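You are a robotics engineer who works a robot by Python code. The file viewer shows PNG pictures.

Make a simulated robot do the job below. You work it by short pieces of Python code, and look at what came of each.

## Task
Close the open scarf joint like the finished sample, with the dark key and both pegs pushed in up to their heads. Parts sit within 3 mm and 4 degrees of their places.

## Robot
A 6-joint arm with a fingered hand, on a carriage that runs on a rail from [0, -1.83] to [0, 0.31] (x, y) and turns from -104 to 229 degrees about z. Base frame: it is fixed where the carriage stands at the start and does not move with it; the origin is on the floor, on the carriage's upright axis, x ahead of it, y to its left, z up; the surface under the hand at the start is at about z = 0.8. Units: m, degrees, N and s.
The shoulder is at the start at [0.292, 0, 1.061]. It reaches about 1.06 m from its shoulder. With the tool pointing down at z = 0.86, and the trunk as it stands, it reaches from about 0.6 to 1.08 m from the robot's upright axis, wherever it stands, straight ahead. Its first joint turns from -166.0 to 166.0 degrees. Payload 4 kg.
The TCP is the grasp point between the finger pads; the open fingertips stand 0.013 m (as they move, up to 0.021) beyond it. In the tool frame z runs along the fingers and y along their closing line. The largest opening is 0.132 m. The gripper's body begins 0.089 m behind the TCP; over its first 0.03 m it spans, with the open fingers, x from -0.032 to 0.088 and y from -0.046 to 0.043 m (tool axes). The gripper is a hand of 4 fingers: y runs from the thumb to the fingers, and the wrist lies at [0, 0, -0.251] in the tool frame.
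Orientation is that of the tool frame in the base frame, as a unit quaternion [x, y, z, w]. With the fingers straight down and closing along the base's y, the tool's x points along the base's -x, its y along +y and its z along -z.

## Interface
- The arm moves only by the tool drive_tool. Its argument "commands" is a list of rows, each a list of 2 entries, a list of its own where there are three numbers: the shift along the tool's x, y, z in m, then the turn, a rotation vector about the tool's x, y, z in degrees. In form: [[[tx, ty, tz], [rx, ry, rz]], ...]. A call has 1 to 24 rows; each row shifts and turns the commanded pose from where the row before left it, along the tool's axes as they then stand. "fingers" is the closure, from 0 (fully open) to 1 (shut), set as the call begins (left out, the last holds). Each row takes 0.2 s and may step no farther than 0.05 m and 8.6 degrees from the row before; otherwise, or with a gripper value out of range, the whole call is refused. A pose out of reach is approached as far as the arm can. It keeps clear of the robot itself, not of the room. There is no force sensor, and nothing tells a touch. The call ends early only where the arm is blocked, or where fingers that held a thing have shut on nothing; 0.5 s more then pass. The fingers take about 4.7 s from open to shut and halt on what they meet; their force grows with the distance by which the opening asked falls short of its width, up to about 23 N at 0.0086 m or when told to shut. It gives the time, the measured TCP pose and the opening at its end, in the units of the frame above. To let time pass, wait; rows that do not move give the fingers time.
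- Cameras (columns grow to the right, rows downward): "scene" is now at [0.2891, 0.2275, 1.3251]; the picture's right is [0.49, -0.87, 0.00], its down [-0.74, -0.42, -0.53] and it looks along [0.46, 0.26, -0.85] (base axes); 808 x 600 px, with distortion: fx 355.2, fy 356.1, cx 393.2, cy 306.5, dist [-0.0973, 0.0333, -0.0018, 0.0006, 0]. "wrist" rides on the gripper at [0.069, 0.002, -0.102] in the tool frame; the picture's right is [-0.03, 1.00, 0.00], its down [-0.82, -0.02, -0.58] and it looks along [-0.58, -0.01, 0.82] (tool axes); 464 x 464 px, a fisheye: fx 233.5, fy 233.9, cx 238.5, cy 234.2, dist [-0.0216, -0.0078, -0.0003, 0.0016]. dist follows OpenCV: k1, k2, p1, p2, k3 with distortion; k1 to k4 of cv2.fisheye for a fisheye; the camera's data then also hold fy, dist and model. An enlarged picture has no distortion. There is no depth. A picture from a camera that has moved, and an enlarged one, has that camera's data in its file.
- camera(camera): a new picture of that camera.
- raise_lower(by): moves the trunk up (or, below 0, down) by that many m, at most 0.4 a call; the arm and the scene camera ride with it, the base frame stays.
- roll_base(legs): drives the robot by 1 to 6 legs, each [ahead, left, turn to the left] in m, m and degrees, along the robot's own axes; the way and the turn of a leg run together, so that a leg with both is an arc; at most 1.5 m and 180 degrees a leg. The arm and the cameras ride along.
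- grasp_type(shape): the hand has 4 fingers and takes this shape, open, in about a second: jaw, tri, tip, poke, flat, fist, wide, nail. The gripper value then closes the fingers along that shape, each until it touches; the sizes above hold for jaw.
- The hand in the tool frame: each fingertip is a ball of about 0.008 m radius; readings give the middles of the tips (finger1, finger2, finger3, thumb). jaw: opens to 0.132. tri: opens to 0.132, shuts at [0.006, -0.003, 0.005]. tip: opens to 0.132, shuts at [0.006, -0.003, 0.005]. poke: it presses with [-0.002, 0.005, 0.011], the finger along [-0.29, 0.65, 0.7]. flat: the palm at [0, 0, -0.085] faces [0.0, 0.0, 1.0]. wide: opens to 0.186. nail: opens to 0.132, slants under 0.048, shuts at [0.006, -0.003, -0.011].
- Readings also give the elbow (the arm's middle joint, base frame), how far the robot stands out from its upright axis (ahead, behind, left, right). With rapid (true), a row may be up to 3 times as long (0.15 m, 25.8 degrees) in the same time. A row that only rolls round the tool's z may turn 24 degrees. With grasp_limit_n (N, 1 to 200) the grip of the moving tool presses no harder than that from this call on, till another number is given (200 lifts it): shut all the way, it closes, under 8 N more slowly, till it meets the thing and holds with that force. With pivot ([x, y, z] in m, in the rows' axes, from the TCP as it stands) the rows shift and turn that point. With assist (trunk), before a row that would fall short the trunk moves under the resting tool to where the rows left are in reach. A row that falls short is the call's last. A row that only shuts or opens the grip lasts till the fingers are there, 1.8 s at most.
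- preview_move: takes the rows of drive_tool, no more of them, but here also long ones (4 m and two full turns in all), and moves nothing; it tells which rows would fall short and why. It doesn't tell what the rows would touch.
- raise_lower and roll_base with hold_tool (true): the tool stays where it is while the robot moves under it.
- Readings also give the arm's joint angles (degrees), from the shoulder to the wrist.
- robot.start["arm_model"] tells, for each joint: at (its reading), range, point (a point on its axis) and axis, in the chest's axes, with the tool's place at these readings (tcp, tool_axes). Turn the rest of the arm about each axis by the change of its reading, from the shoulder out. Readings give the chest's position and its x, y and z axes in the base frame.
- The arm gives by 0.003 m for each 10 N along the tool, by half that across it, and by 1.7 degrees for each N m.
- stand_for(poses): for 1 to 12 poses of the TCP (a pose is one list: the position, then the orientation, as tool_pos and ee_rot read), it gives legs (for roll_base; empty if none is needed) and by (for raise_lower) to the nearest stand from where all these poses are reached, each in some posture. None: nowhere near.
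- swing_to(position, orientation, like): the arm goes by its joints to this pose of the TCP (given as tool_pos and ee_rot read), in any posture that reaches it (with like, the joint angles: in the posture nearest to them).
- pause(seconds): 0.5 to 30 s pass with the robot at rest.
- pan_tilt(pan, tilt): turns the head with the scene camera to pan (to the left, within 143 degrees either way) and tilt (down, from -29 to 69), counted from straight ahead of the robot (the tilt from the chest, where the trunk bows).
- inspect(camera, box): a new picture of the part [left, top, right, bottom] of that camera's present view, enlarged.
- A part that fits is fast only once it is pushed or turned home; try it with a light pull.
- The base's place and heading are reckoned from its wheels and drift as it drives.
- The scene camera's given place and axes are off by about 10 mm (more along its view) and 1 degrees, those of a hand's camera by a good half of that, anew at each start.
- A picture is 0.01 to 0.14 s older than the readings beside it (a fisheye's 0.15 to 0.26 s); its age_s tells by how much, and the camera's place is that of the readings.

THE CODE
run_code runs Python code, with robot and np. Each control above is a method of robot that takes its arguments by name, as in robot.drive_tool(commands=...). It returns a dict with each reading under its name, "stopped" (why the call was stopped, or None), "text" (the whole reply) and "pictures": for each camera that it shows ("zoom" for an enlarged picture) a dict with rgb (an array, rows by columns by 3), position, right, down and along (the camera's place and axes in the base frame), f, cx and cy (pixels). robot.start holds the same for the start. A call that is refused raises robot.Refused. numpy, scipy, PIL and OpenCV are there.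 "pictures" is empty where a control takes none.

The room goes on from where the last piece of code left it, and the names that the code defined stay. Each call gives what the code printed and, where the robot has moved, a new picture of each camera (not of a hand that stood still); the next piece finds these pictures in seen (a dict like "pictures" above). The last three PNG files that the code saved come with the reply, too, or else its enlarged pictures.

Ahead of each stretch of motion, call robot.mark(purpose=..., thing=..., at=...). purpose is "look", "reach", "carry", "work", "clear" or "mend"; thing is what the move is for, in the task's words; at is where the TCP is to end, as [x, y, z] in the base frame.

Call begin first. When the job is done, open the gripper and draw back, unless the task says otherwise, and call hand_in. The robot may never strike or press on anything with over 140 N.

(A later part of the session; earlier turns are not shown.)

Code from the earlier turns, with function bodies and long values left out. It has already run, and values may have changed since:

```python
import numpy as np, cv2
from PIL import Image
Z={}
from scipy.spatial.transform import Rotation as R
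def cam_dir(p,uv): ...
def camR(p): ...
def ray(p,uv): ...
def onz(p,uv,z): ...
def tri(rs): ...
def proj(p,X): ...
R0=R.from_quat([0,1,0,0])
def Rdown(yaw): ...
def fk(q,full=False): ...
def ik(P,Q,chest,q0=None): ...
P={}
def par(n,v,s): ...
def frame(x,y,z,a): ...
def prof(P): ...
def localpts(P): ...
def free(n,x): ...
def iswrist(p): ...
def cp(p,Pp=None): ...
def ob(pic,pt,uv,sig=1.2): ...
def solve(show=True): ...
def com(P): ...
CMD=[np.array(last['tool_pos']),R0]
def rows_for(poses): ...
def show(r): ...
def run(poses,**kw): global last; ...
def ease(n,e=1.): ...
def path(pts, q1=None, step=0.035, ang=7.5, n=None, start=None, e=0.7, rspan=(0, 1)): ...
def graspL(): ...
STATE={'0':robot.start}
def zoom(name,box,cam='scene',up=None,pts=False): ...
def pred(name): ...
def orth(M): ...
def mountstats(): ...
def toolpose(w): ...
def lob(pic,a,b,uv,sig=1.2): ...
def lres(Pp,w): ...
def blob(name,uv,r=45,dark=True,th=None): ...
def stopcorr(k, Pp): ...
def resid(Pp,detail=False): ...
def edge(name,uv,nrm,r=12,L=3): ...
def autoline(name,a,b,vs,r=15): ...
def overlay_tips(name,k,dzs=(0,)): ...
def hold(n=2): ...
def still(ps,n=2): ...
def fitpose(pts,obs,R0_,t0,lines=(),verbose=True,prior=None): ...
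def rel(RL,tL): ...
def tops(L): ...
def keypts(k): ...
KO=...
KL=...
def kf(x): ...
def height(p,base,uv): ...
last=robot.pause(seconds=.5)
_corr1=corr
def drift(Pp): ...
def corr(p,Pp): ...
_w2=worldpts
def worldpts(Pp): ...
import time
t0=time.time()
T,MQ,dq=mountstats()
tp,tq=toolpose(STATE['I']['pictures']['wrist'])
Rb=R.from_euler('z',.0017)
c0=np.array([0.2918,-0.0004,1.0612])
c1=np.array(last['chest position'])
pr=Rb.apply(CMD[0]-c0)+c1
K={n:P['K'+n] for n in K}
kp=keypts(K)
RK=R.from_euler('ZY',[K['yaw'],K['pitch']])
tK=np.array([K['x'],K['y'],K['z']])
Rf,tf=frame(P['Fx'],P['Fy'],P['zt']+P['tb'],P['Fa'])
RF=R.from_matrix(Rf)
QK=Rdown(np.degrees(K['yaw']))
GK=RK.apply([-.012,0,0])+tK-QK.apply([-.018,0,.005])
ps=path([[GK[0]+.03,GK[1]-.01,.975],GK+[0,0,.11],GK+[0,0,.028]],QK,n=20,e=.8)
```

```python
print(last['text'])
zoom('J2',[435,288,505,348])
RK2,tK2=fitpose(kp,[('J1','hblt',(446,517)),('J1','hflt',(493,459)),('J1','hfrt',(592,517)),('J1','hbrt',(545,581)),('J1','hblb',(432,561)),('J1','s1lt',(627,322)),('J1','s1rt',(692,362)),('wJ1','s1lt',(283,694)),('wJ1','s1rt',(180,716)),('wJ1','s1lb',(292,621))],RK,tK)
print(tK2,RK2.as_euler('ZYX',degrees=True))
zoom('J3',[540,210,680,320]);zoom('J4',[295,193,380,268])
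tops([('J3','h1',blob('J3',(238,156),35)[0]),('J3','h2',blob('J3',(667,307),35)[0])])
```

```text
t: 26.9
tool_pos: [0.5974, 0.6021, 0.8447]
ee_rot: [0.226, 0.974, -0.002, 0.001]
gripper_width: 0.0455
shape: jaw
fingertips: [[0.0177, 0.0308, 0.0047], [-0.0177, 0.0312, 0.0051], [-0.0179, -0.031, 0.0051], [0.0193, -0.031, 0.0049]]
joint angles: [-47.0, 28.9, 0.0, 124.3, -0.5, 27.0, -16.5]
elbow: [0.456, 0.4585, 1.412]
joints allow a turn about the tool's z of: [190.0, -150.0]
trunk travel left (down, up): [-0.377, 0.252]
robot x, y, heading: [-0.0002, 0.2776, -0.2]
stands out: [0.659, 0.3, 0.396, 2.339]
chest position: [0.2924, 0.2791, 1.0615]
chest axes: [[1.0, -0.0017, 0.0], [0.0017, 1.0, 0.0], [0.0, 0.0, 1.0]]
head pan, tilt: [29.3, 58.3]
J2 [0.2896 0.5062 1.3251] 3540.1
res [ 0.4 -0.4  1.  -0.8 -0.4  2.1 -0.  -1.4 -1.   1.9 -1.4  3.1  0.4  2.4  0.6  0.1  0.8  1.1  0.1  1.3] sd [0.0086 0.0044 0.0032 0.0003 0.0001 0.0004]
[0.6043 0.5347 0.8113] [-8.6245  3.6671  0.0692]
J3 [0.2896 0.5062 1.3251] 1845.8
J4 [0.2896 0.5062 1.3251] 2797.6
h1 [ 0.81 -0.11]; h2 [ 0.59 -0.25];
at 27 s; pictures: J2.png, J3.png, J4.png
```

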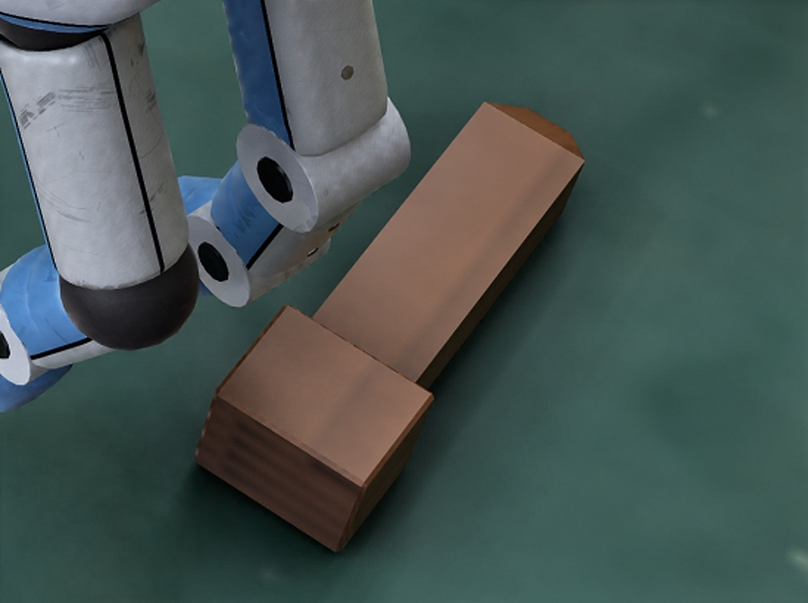

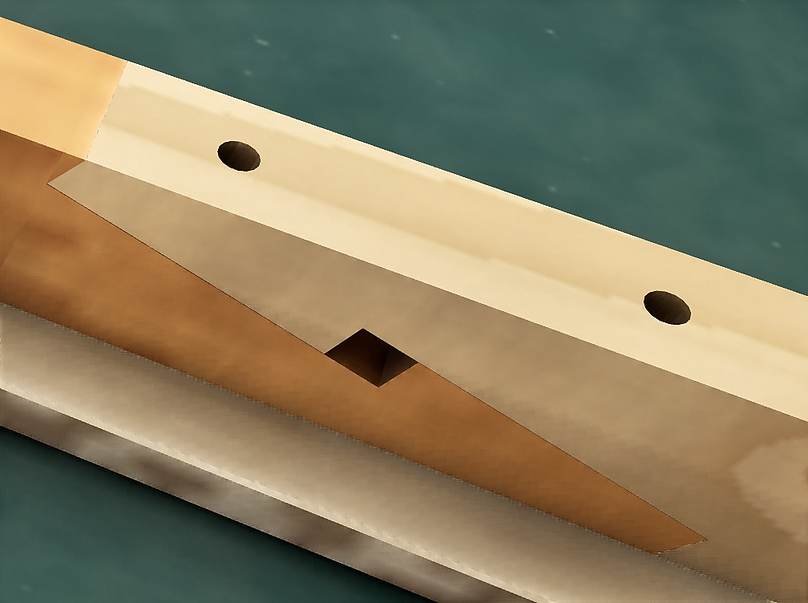

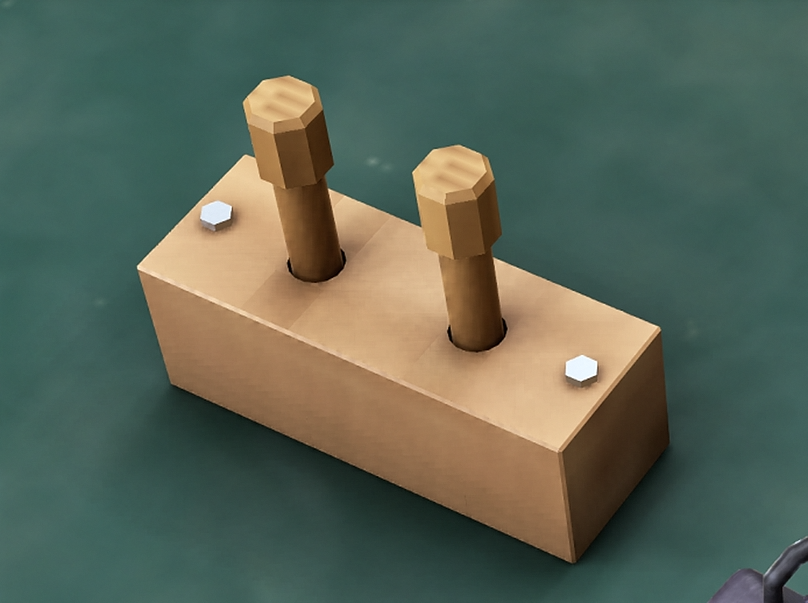

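```python
RK,tK=fitpose(kp,[('J2','hblt',(216,390)),('J2','hflt',(286,304)),('J2','hfrt',(435,392)),('J2','hbrt',(364,487)),('J2','hblb',(195,458)),('J2','hbrb',(338,553)),('J2','s1lt',(485,101)),('J2','s1rt',(584,160)),('J2','tlt',(528,107)),('J2','trt',(571,133)),('wJ1','s1lt',(283,694)),('wJ1','s1rt',(180,716)),('wJ1','s1lb',(292,621))],RK2,tK2)
print(tK,RK.as_euler('ZYX',degrees=True))
QK=Rdown(RK.as_euler('ZYX',degrees=True)[0])
GK=RK.apply([-.012,0,0])+tK-QK.apply([-.018,0,.005]);print(GK)
tp,tq=toolpose(seen['wrist']);print('cam-cmd',(tp-CMD[0])*1e3,(tq*CMD[1].inv()).as_rotvec(degrees=True))
robot.mark(purpose='reach',thing='dark key',at=[float(a) for a in GK])
r=run(still(path([GK+[0,0,.04],GK+[0,0,.022]],QK,n=6,e=1),2))
zoom('wK1',[170,170,305,330],'wrist');zoom('K1',[420,280,520,365])
def drawkey(name,Rk,tk,out=None):
    p=cp(Z[name]);im=Z[name]['rgb'].copy()
    for k,v in kp.items():
        u=proj(p,Rk.apply(v)+tk)[0];cv2.circle(im,(int(round(u[0])),int(round(u[1]))),2,(255,255,0),-1)
    Image.fromarray(im).save((out or name)+'.png')
drawkey('wK1',RK,tK);drawkey('K1',RK,tK)
tp,tq=toolpose(Z['wK1']);print('cam-cmd',(tp-CMD[0])*1e3,(tq*CMD[1].inv()).as_rotvec(degrees=True))
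```

```text
res [ 0.1  1.   1.3 -0.9 -0.9  1.4  0.5 -2.5 -0.9  2.8 -0.5 -0.5 -0.7  1.6  0.7  0.9 -1.1  2.6  0.2  2.3  1.8  2.5  1.7  4.3  0.8  3.6] sd [0.006  0.0033 0.0015 0.0002 0.0001 0.0003]
[0.6044 0.5348 0.8118] [-8.4829  3.5342 -0.3156]
[0.5747 0.5392 0.8175]
cam-cmd [-1.3489 -0.9294 -1.8438] [-0.2223 -0.1351  0.1068]
{'t': 28.6, 'stopped': None, 'tool_pos': [0.5751, 0.5378, 0.8393], 'ee_rot': [0.074, 0.997, 0.001, 0.001], 'gripper_width': 0.0455, 'joint angles': [-42.7, 24.8, 0.0, 134.9, -0.2, 20.2, -38.6], 'chest position': [0.2924, 0.2791, 1.0615]}
meas-cmd mm [ 0.367  -1.4266 -0.2348] deg [ 0.1058 -0.1228 -0.0068]
wK1 [0.5067 0.5501 0.9419] 1248.8
K1 [0.2896 0.5062 1.3251] 2489.0
cam-cmd [-0.157  -1.7615  0.6355] [ 0.0501 -0.2381 -0.1953]
at 29 s; pictures: scene, wrist, wK1.png, K1.png
```

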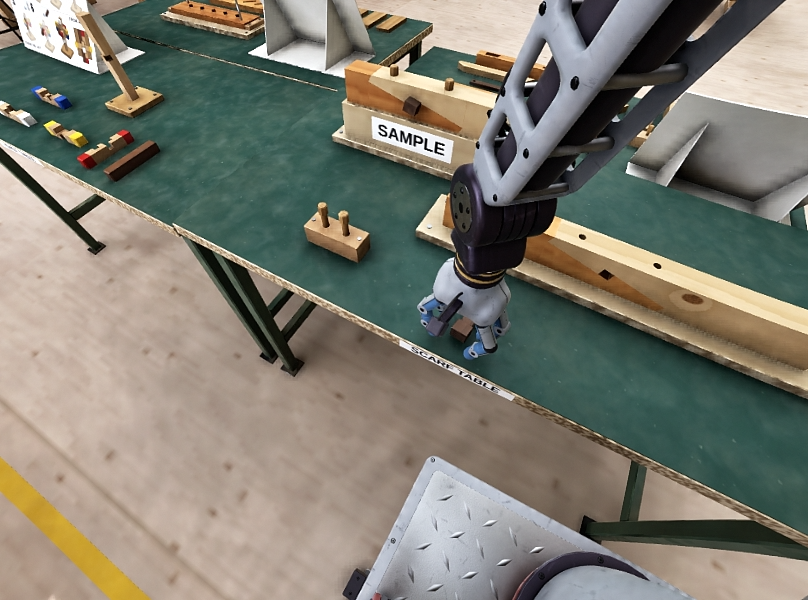

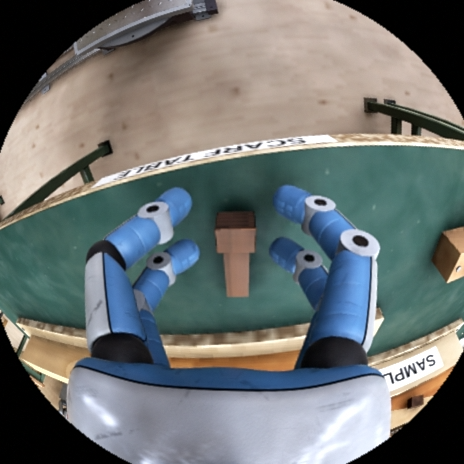

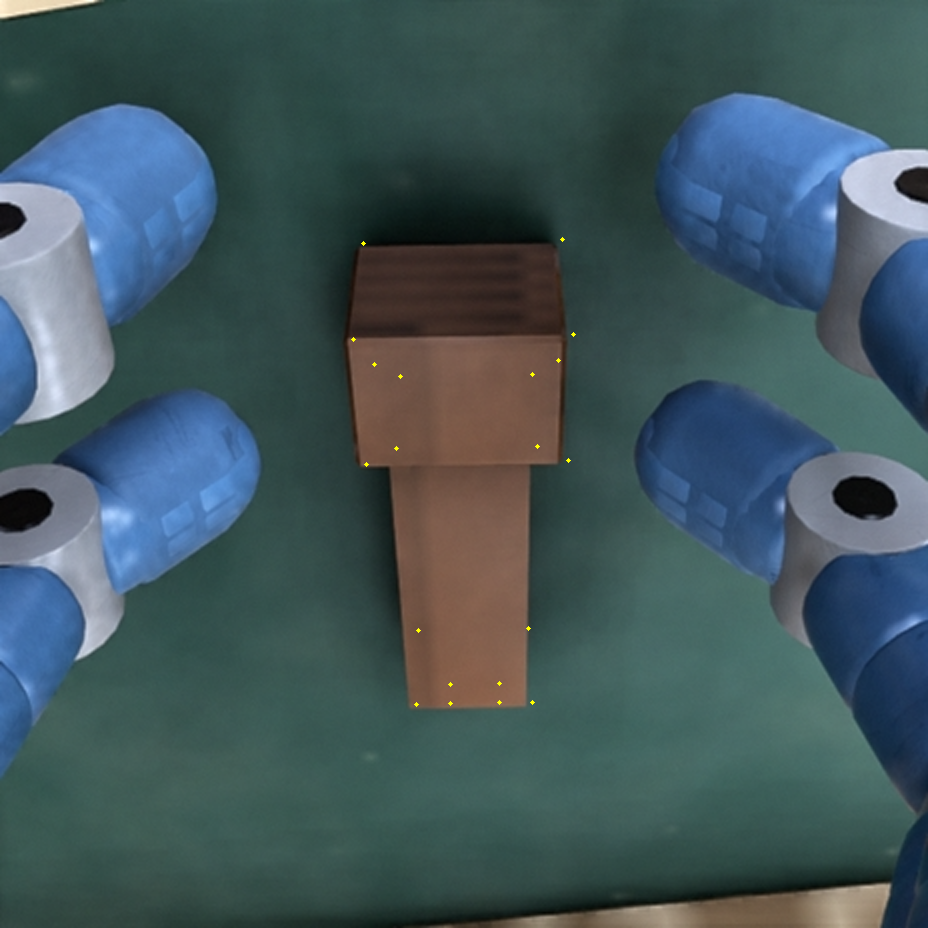

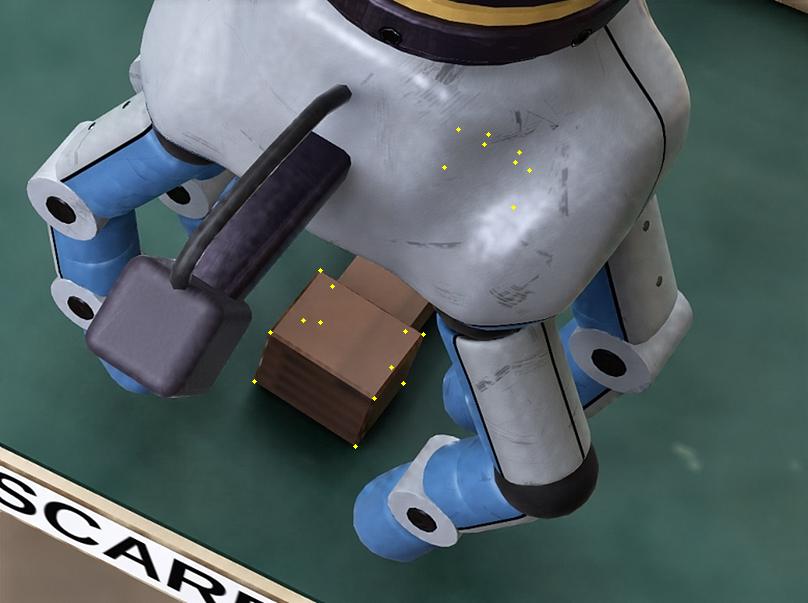

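```python
G2=GK+[0.0003,.0008,-.0003]
robot.mark(purpose='reach',thing='dark key',at=[float(a) for a in G2])
r=run(path([G2],n=4,e=1),fingers=.70)
r=run(hold(2),fingers=.88)
print(r['fingertips'])
zoom('wL1',[170,170,305,330],'wrist');zoom('L1',[420,280,520,365])
drawkey('wL1',RK,tK);drawkey('L1',RK,tK)
tp,tq=toolpose(Z['wL1']);print('cam-cmd',(tp-CMD[0])*1e3,(tq*CMD[1].inv()).as_rotvec(degrees=True))
```

```text
{'t': 29.9, 'stopped': None, 'tool_pos': [0.5732, 0.5388, 0.8166], 'ee_rot': [0.075, 0.997, 0.001, 0.001], 'gripper_width': 0.0382, 'joint angles': [-42.9, 28.1, 0.0, 134.9, -0.2, 16.8, -38.3], 'chest position': [0.2924, 0.2791, 1.0615]}
meas-cmd mm [-1.833  -1.2266 -0.6348] deg [ 0.1058 -0.1228 -0.1211]
{'t': 35.7, 'stopped': None, 'tool_pos': [0.5732, 0.5388, 0.8167], 'ee_rot': [0.075, 0.997, 0.001, 0.001], 'gripper_width': 0.0215, 'joint angles': [-42.9, 28.1, 0.0, 134.9, -0.2, 16.8, -38.3], 'chest position': [0.2924, 0.2791, 1.0615]}
meas-cmd mm [-1.833  -1.2266 -0.5348] deg [ 0.1058 -0.1228 -0.1211]
[[0.0179, 0.0046, -0.0014], [-0.0177, 0.0194, 0.0043], [-0.0172, -0.0187, 0.0053], [0.0183, -0.0089, -0.0004]]
wL1 [0.506  0.5514 0.9186] 1248.8
L1 [0.2896 0.5062 1.3251] 2489.0
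cam-cmd [-1.3617 -1.3374 -0.4913] [ 0.0325 -0.1277 -0.2335]
at 36 s; pictures: scene, wrist, wL1.png, L1.png
```

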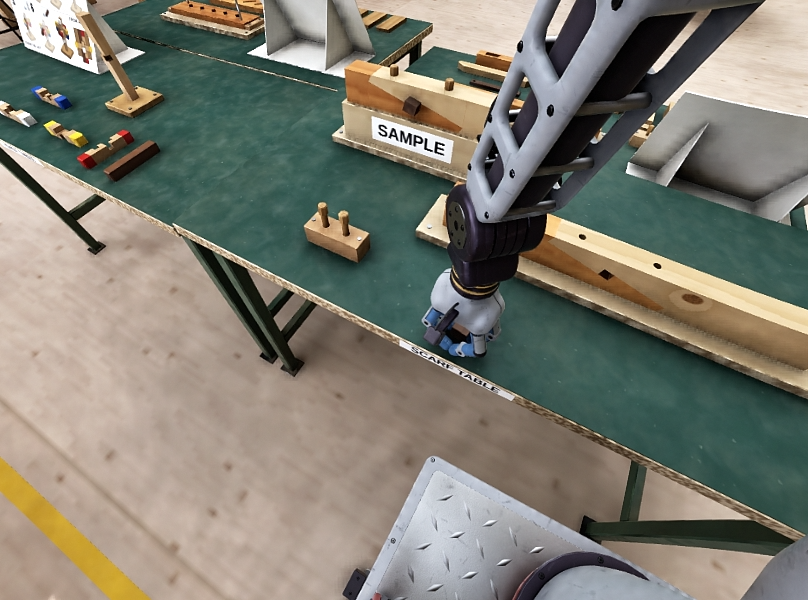

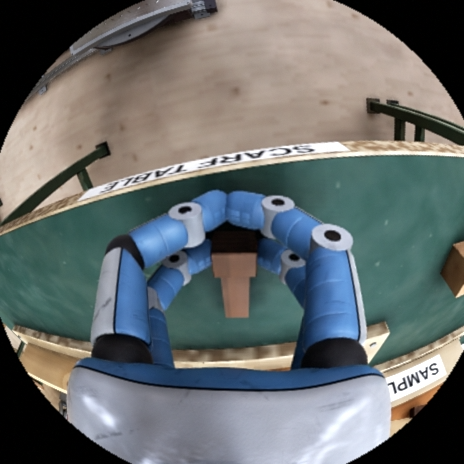

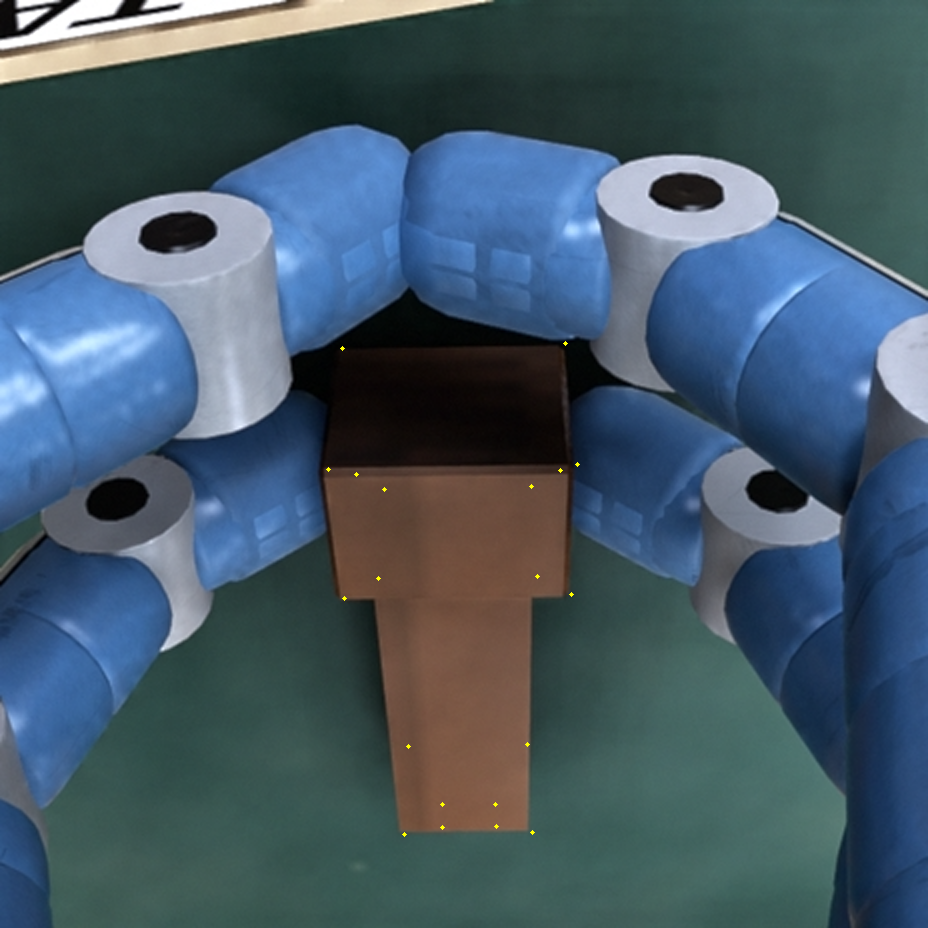

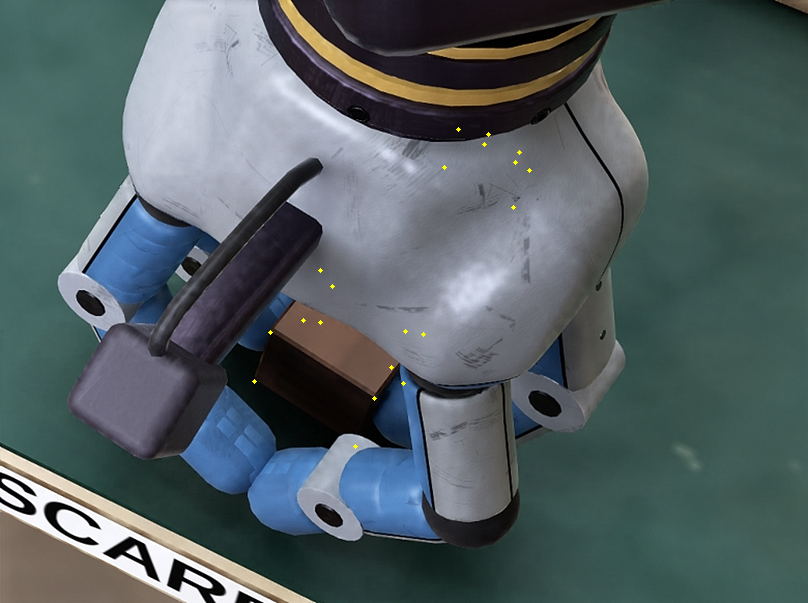

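```python
def wkey(name,c,R_,t_,extra=(),lines=(),prior=None):
    return fitpose(kp,[(name,k,uv) for k,uv in c.items()]+list(extra),R_,t_,lines=lines,prior=prior)
Rk,tk=wkey('wL1',dict(hbrb=(336,348),hblb=(565,345),hbrt=(322,470),hblt=(572,468),hfrt=(337,599),hflt=(568,597),s1rt=(399,832),s1lt=(529,831)),RK,tK,extra=[('L1','hblt',(270,332)),('L1','hbrt',(373,398)),('L1','hblb',(254,380))])
print(tk,Rk.as_euler('ZYX',degrees=True))
tp,tq=toolpose(Z['wL1']);kR=tq.inv()*Rk;kt=tq.inv().apply(tk-tp);print(kt)
HOLE=RF.apply([-P['W']/2,0,P['H']/2])+tf;RH=RF*R.from_euler('x',14.9,degrees=True);print(HOLE)
def keycmd(depth,off=(0,0,0)):
    # depth: distance of the head's face from the beam's side
    q=RH*kR.inv();return HOLE+RH.apply(np.array([-depth,0,0])+off)-q.apply(kt),q
BIAS=np.array([-.001,-.0013,-.0005])
pp,qq=keycmd(.0664+.007);print(pp,ik(pp,qq,np.array(last['chest position']),last['joint angles']),ik(*keycmd(0),np.array(last['chest position']),last['joint angles']))
robot.mark(purpose='carry',thing='dark key',at=[float(a) for a in pp])
r=run(still(path([CMD[0]+[0,0,.075],pp+[-.06,0,.035],pp-BIAS],qq,n=14,e=1,rspan=(.12,.95)),2))
zoom('wM1',[170,210,305,350],'wrist');zoom('M1',[540,250,630,330])
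tp,tq=toolpose(Z['wM1']);print('cam-cmd',(tp-CMD[0])*1e3,(tq*CMD[1].inv()).as_rotvec(degrees=True))
drawkey('wM1',tq*kR,tq.apply(kt)+tp);drawkey('M1',tq*kR,tq.apply(kt)+tp);pred('wM1');pred('M1')
```

```text
res [ 2.1 -1.4 -1.5 -1.  -0.7  0.9  1.9  0.4  1.4  0.2 -0.5  0.2  0.8  0.2 -1.3  0.5  0.8  0.   2.   0.9 -0.3  1.4] sd [0.0041 0.0024 0.0018 0.0002 0.0001 0.0003]
[0.6034 0.5345 0.8129] [-8.5939  4.2588  0.3207]
[-0.03    0.0004  0.0039]
[0.7856 0.3605 0.8558]
[0.682  0.3595 0.8573] (array([  -2.6,   22.7,    0. ,  136.6,   43.7,   21.1, -127.9]), 0.0) (array([  -2.2,   28.3,    0. ,  124.4,   34.3,   26.3, -118. ]), 0.0)
{'t': 39.4, 'stopped': None, 'tool_pos': [0.6833, 0.3597, 0.8578], 'ee_rot': [0.003, 0.991, 0.129, 0.04], 'gripper_width': 0.024, 'joint angles': [-2.7, 22.7, 0.0, 136.5, 44.0, 21.1, -128.2], 'chest position': [0.2924, 0.2791, 1.0615]}
meas-cmd mm [ 0.3137 -1.082   0.0412] deg [ 0.1842 -0.2966  0.1536]
wM1 [0.6072 0.3362 0.9511] 1383.0
M1 [0.2896 0.5062 1.3251] 2576.6
cam-cmd [ 0.3645 -2.2611 -0.5659] [ 0.087  -0.0274  0.0556]
Fstb_n(408,616) Fstb_f(421,773) Fstt_n(403,717) Fstt_f(417,867) Fh1(857,698) Fh2(75,800) Jstt_n(539,615) Jstt_f(534,772) Jstb_n(541,716) Jstb_f(536,867) 
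Fstb_n(572,230) Fstb_f(613,81) Fstt_n(628,196) Fstt_f(668,45) Jstt_n(496,183) Jstt_f(541,37) Jstb_n(551,148)
at 40 s; pictures: scene, wrist, wM1.png, M1.png
```

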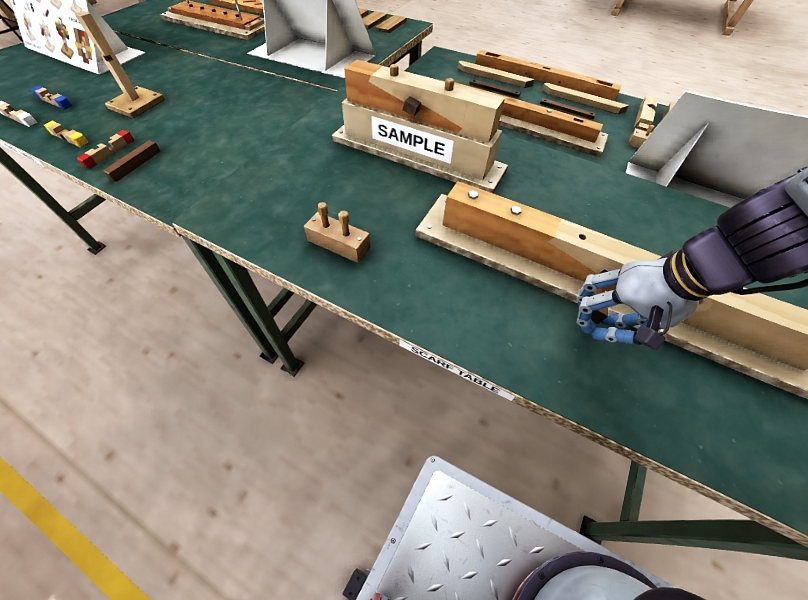

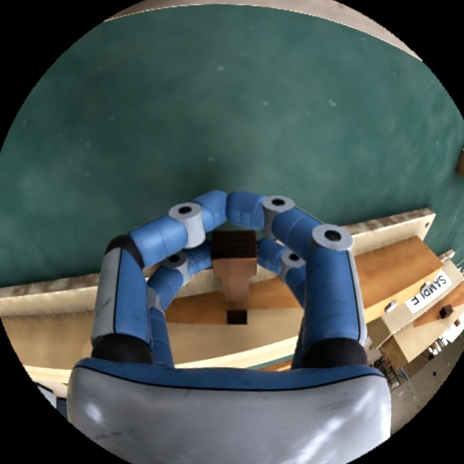

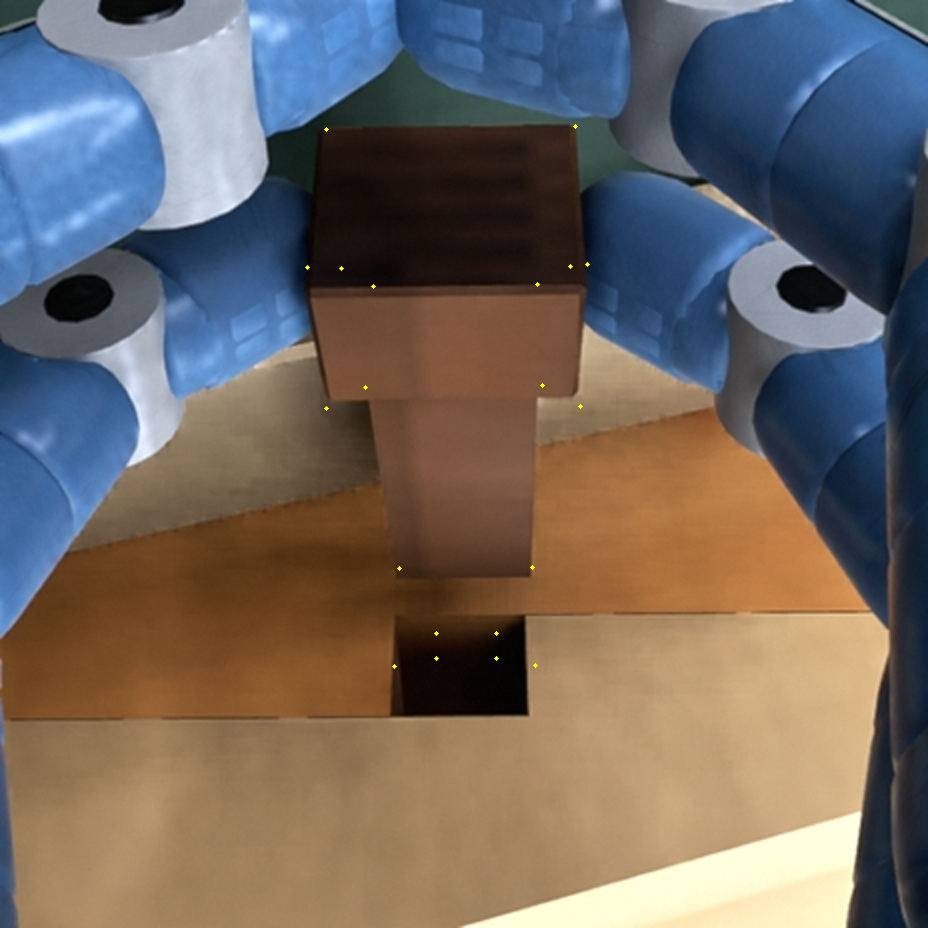

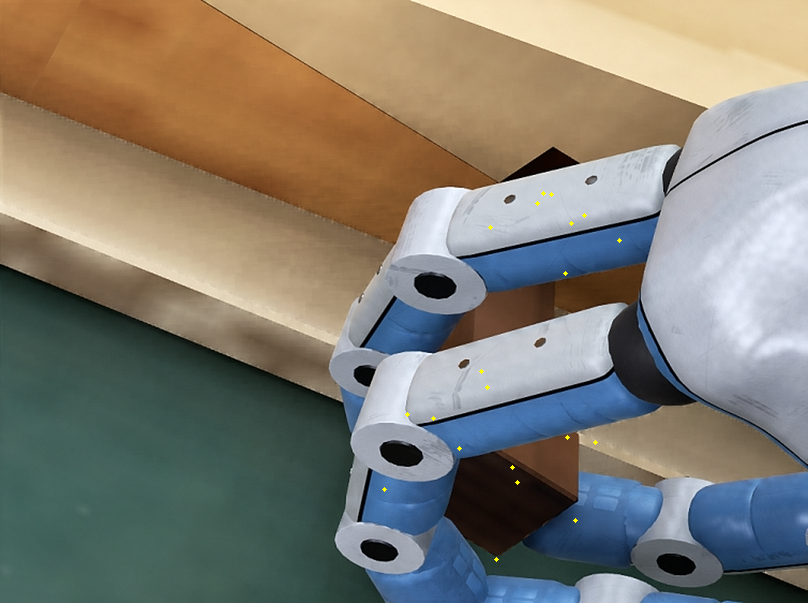

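```python
print(last['text'])
Rk,tk=wkey('wM1',dict(hbrb=(319,129),hblb=(576,125),hbrt=(307,290),hblt=(586,287),hfrt=(328,400),hflt=(578,397),s1rt=(394,578),s1lt=(531,576)),tq*kR,tq.apply(kt)+tp,extra=[('M1','hbrt',(579,500)),('M1','hbrb',(496,557))])
print('key in hole frame',RH.inv().apply(tk-HOLE)*1e3,(RH.inv()*Rk).as_euler('ZYX',degrees=True))
ft=tq.apply(last['fingertips'])+tp;print('tips in key',Rk.inv().apply(ft-tk)*1e3)
Rk_,tk_=wkey('wM1',dict(hbrb=(319,129),hblb=(576,125),hbrt=(307,290),hblt=(586,287),hfrt=(328,400),hflt=(578,397),s1rt=(394,578),s1lt=(531,576)),tq*kR,tq.apply(kt)+tp)
print('wrist only',RH.inv().apply(tk_-HOLE)*1e3,(RH.inv()*Rk_).as_euler('ZYX',degrees=True))
def onside(name,uv):
    o,d=ray(cp(Z[name]),uv);n=RF.apply([1,0,0]);return o+d*((HOLE-o)@n)/(d@n)
print([np.round(RH.inv().apply(onside('wM1',uv)-HOLE)*1e3,2) for uv in[(395,615),(526,615),(529,715),(391,716)]])
```

```text
t: 39.4
tool_pos: [0.6833, 0.3597, 0.8578]
ee_rot: [0.003, 0.991, 0.129, 0.04]
gripper_width: 0.024
shape: jaw
fingertips: [[0.0177, 0.0107, 0.0019], [-0.018, 0.0202, 0.0046], [-0.0172, -0.0187, 0.0053], [0.0179, -0.0134, 0.0022]]
joint angles: [-2.7, 22.7, 0.0, 136.5, 44.0, 21.1, -128.2]
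elbow: [0.4911, 0.2882, 1.4364]
joints allow a turn about the tool's z of: [300.0, -40.0]
trunk travel left (down, up): [-0.377, 0.252]
robot x, y, heading: [-0.0002, 0.2776, -0.2]
stands out: [0.727, 0.3, 0.284, 2.339]
chest position: [0.2924, 0.2791, 1.0615]
chest axes: [[1.0, -0.0017, 0.0], [0.0017, 1.0, 0.0], [0.0, 0.0, 1.0]]
head pan, tilt: [29.3, 58.3]
res [ 4.4 -0.8 -1.9 -0.2  3.   2.  -0.7  1.6  2.3 -1.1 -2.3 -1.   2.4  0.3 -1.6  0.8 -0.   7.3  2.5  3.2] sd [0.0042 0.002  0.0022 0.0002 0.0001 0.0002]
key in hole frame [-70.9658  -1.08    -3.5095] [-0.1677 10.6579 -0.3095]
tips in key [[-48.36    10.4219  -7.0149]
 [-13.1962  19.9549  -0.3318]
 [-13.7353 -18.944   -1.296 ]
 [-48.4431 -13.6775  -7.4064]]
res [ 1.8 -2.8 -1.5 -2.6  0.4  2.6  0.1  1.7  0.3 -0.2 -1.6 -0.5  1.8  0.4 -1.3  0.7] sd [0.0039 0.0022 0.0019 0.0003 0.0001 0.0003]
wrist only [-72.2562  -1.115   -2.3804] [-0.1336 10.9443 -0.3785]
[array([  0.  , -11.79,  -8.19]), array([-0.  ,  8.1 , -8.04]), array([0.  , 8.09, 7.8 ]), array([  0.  , -11.65,   7.83])]
at 40 s; pictures: none, as the robot has not moved
```

```python
kR=tq.inv()*Rk_;kt=tq.inv().apply(tk_-tp)
ch=np.array(last['chest position'])
for d in[.0734,.03,0]: print(keycmd(d)[0],ik(*keycmd(d),ch,last['joint angles']))
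BIAS=np.array([0,-.0015,-.0005])
HOLE_w=HOLE+RH.apply([0,-.0018,0])
pp,qq=keycmd(.0664+.006,(0,-.0012,0))
robot.mark(purpose='mend',thing='dark key',at=[float(a) for a in pp])
r=run(still(path([pp-BIAS],qq,n=5,e=1),2),fingers=1.0);print(r['fingertips'])
zoom('wN1',[170,210,305,350],'wrist');zoom('N1',[540,250,630,330])
tp,tq=toolpose(Z['wN1']);print('cam-cmd',(tp-CMD[0])*1e3,(tq*CMD[1].inv()).as_rotvec(degrees=True))
drawkey('wN1',tq*kR,tq.apply(kt)+tp);drawkey('N1',tq*kR,tq.apply(kt)+tp);pred('wN1')
```

```text
[0.682  0.3604 0.8542] (array([  -3.3,   21.2,    0. ,  143.3,   89.1,   13.5, -172. ]), 0.0249)
[0.7254 0.3605 0.8542] (array([  -2.8,   24.1,    0. ,  137.4,   82.1,   13.9, -165.1]), 0.0)
[0.7554 0.3606 0.8542] (array([  -2.6,   26.2,    0. ,  132.5,   71.3,   14.7, -154.3]), 0.0)
{'t': 42.3, 'stopped': None, 'tool_pos': [0.6825, 0.3603, 0.8558], 'ee_rot': [0.016, 0.984, 0.131, 0.123], 'gripper_width': 0.0265, 'joint angles': [-3.1, 21.1, 0.0, 143.4, 89.8, 13.9, -172.9], 'chest position': [0.2924, 0.2791, 1.0615]}
meas-cmd mm [-0.464  -0.4537  1.426 ] deg [0.0653 1.0553 0.1361]
[[0.0184, 0.0157, 0.0025], [-0.0177, 0.0212, 0.0052], [-0.018, -0.0199, 0.0046], [0.0181, -0.0179, 0.0022]]
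wN1 [0.5909 0.3401 0.936 ] 1383.0
N1 [0.2896 0.5062 1.3251] 2576.6
cam-cmd [-0.6065 -1.587   1.7029] [0.0974 1.1758 0.0318]
Fstb_n(411,519) Fstb_f(425,637) Fstt_n(407,617) Fstt_f(423,724) Fh1(833,576) Fh2(103,680) Jstt_n(535,517) Jstt_f(530,635) Jstb_n(537,615) Jstb_f(532,722) Jh1(905,730)
at 43 s; pictures: scene, wrist, wN1.png, N1.png
```

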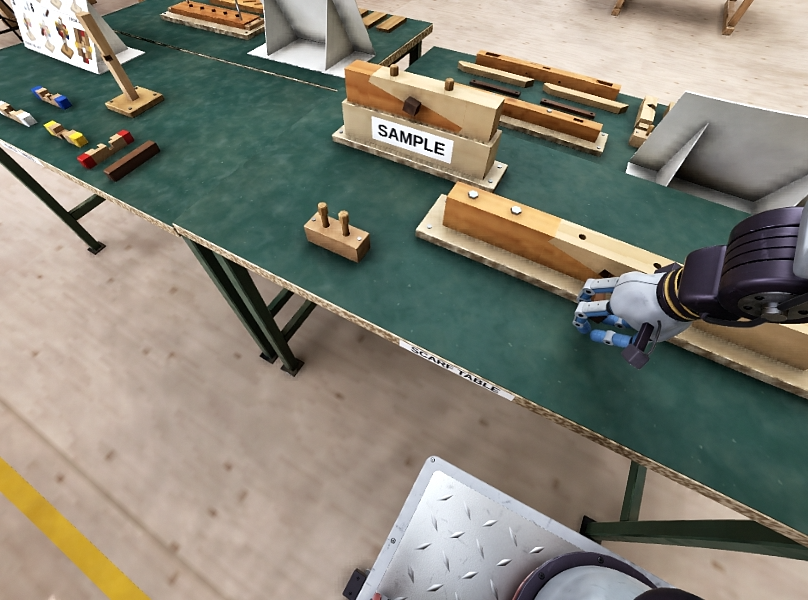

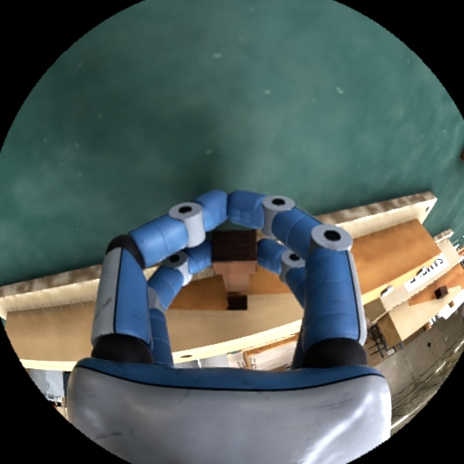

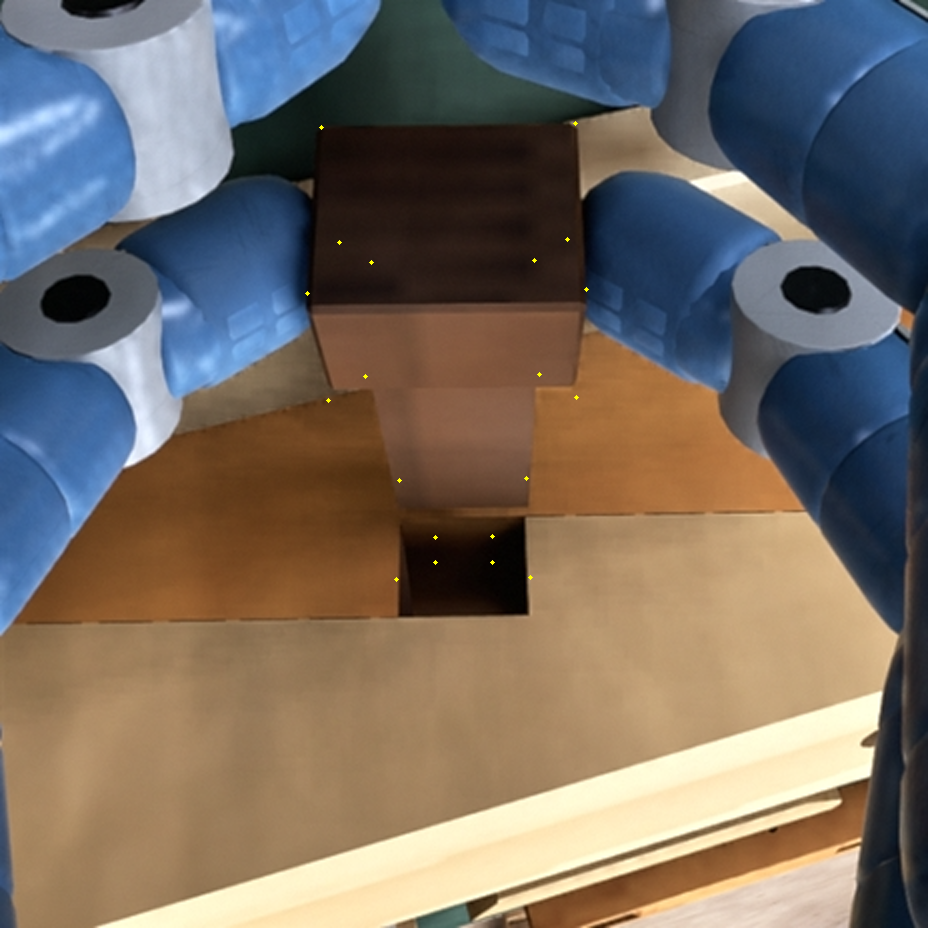

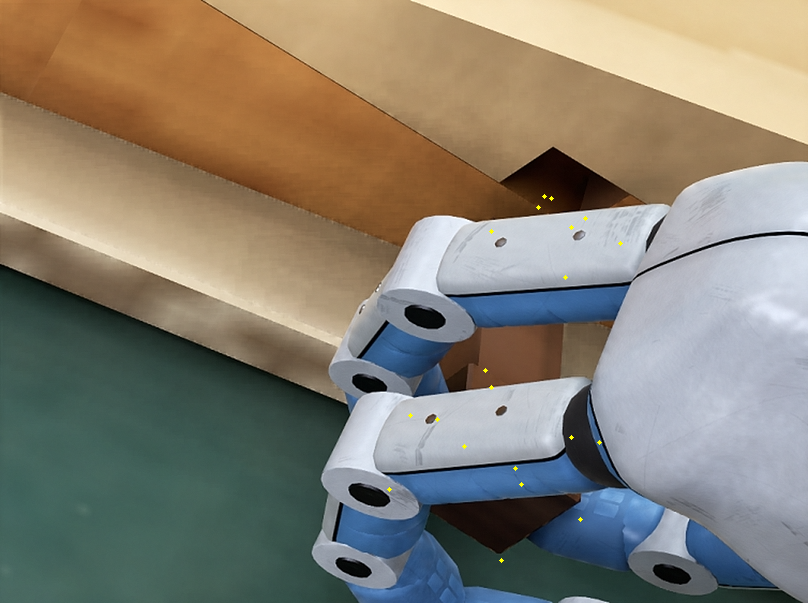

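```python
print(last['text'])
zoom('wN2',[170,210,305,350],'wrist');zoom('N2',[550,260,640,350])
r=robot.preview_move(commands=[[[0,0,0],[0,0,0]]]);print(r['text'])
```

```text
t: 42.3
tool_pos: [0.6825, 0.3603, 0.8558]
ee_rot: [0.016, 0.984, 0.131, 0.123]
gripper_width: 0.0265
shape: jaw
fingertips: [[0.0184, 0.0157, 0.0025], [-0.0177, 0.0212, 0.0052], [-0.018, -0.0199, 0.0046], [0.0181, -0.0179, 0.0022]]
joint angles: [-3.1, 21.1, 0.0, 143.4, 89.8, 13.9, -172.9]
elbow: [0.4818, 0.2917, 1.4418]
joints allow a turn about the tool's z of: [340.0, 0.0]
trunk travel left (down, up): [-0.377, 0.252]
robot x, y, heading: [-0.0002, 0.2776, -0.2]
stands out: [0.713, 0.3, 0.284, 2.339]
chest position: [0.2924, 0.2791, 1.0615]
chest axes: [[1.0, -0.0017, 0.0], [0.0017, 1.0, 0.0], [0.0, 0.0, 1.0]]
head pan, tilt: [29.3, 58.3]
wN2 [0.5909 0.3402 0.936 ] 1383.0
N2 [0.2896 0.5062 1.3251] 2284.1
every row is in reach
fingertips at the last pose, as now bent (base frame): [[0.666, 0.363, 0.854], [0.702, 0.377, 0.861], [0.702, 0.342, 0.852], [0.665, 0.352, 0.85]]
at 46 s; pictures: scene, wrist, wN2.png, N2.png
```

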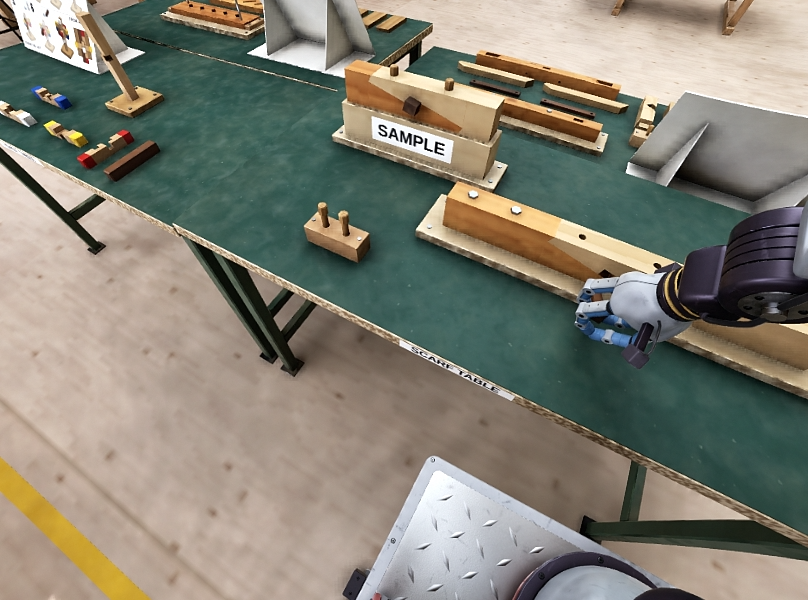

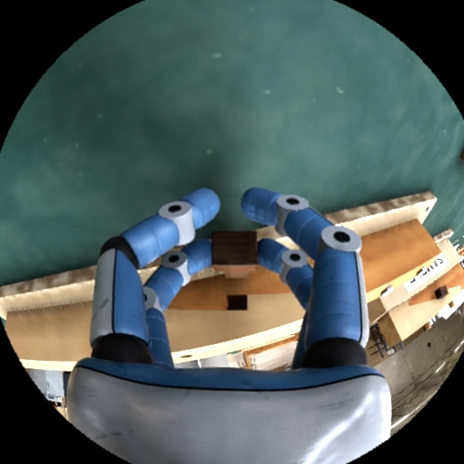

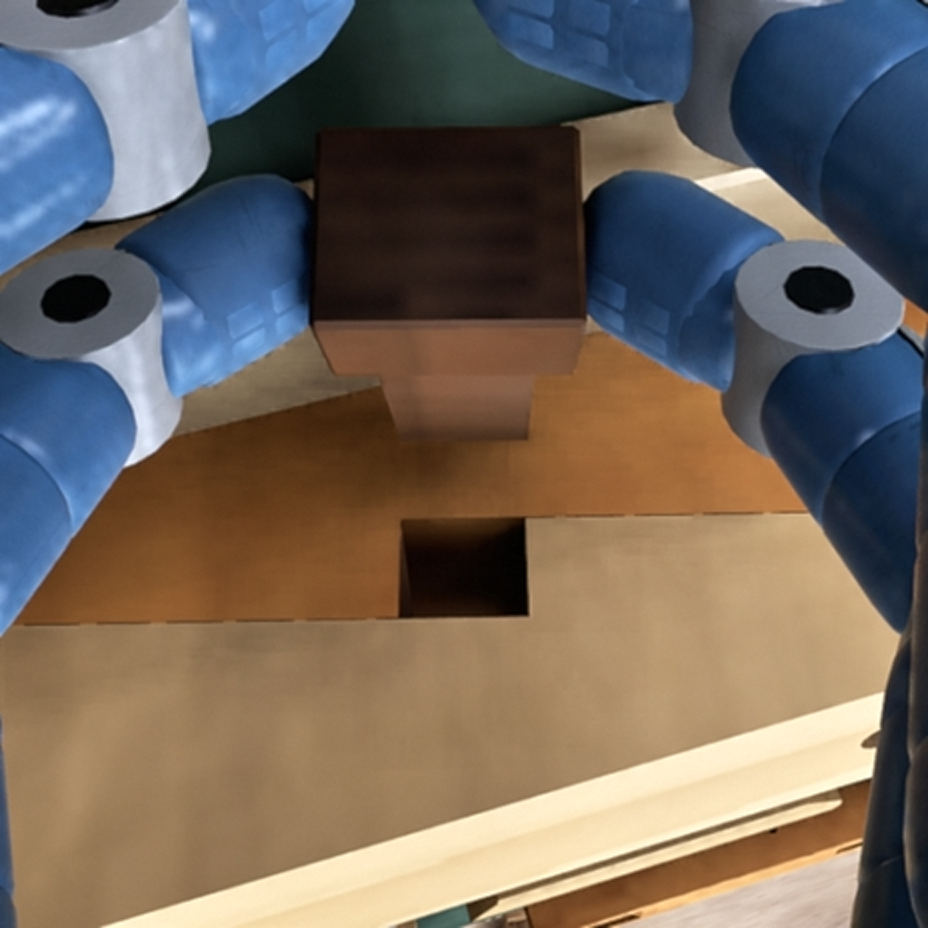

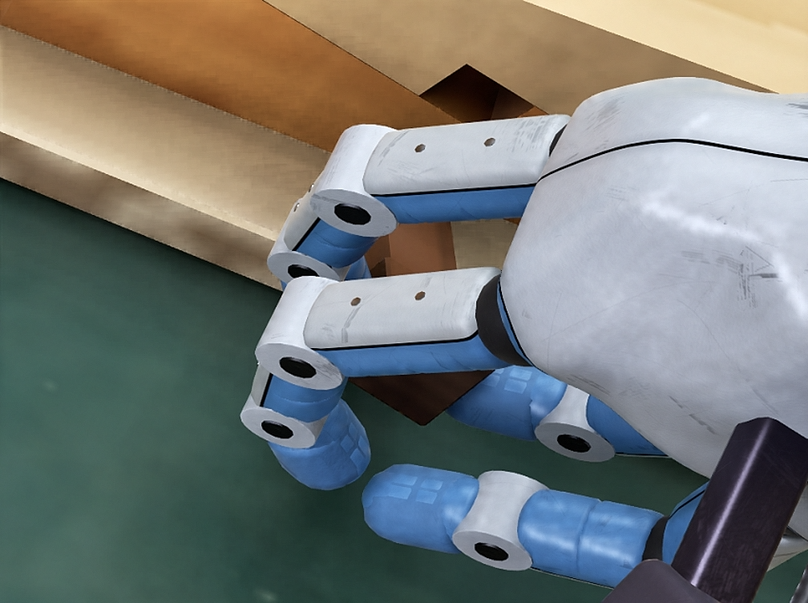

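```python
pin=np.array([-.018,0,.005])
Qa=R.from_euler('y',-11,degrees=True)*Rdown(0);Qb=Rdown(0)
Pa=np.array([.648,.375,.864])-Qa.apply(pin);Pb=np.array([.638,.375,.8135])-Qb.apply(pin)
robot.mark(purpose='mend',thing='dark key',at=[float(a) for a in Pb])
p1=path([CMD[0]+[-.012,0,.016],Pa],Qa,n=6,e=.8);p2=path([Pb+[0,0,.025],Pb],Qb,n=7,e=1,start=p1[-1],rspan=(0,.85))
r=run(still(p1+p2,1));print(r['fingertips'])
r=run(hold(1),fingers=.66);print(r['fingertips'])
zoom('wO1',[170,170,305,330],'wrist');zoom('O1',[520,280,620,365])
```

```text
{'t': 49.8, 'stopped': None, 'tool_pos': [0.6196, 0.374, 0.8217], 'ee_rot': [-0.003, 1.0, -0.001, -0.009], 'gripper_width': 0.0216, 'joint angles': [-16.2, 25.2, 0.0, 141.0, 0.6, 14.8, -74.8], 'chest position': [0.2924, 0.2791, 1.0615]}
meas-cmd mm [-0.4 -1.   3.2] deg [-0.1146  1.0313  0.3438]
[[0.0188, 0.0019, -0.0031], [-0.0181, 0.0197, 0.0038], [-0.0186, -0.0188, 0.0039], [0.0193, -0.008, 0.0004]]
{'t': 51.1, 'stopped': None, 'tool_pos': [0.6195, 0.374, 0.8218], 'ee_rot': [-0.003, 1.0, -0.001, -0.009], 'gripper_width': 0.0455, 'joint angles': [-16.2, 25.2, 0.0, 141.0, 0.6, 14.8, -74.8], 'chest position': [0.2924, 0.2791, 1.0615]}
meas-cmd mm [-0.5 -1.   3.3] deg [-0.1146  1.0313  0.3438]
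[[0.0182, 0.0309, 0.0045], [-0.0179, 0.0305, 0.0051], [-0.0174, -0.0307, 0.0059], [0.0188, -0.0299, 0.0052]]
wO1 [0.553  0.375  0.9236] 1248.8
O1 [0.2896 0.5062 1.3251] 2428.9
at 51 s; pictures: scene, wrist, wO1.png, O1.png
```

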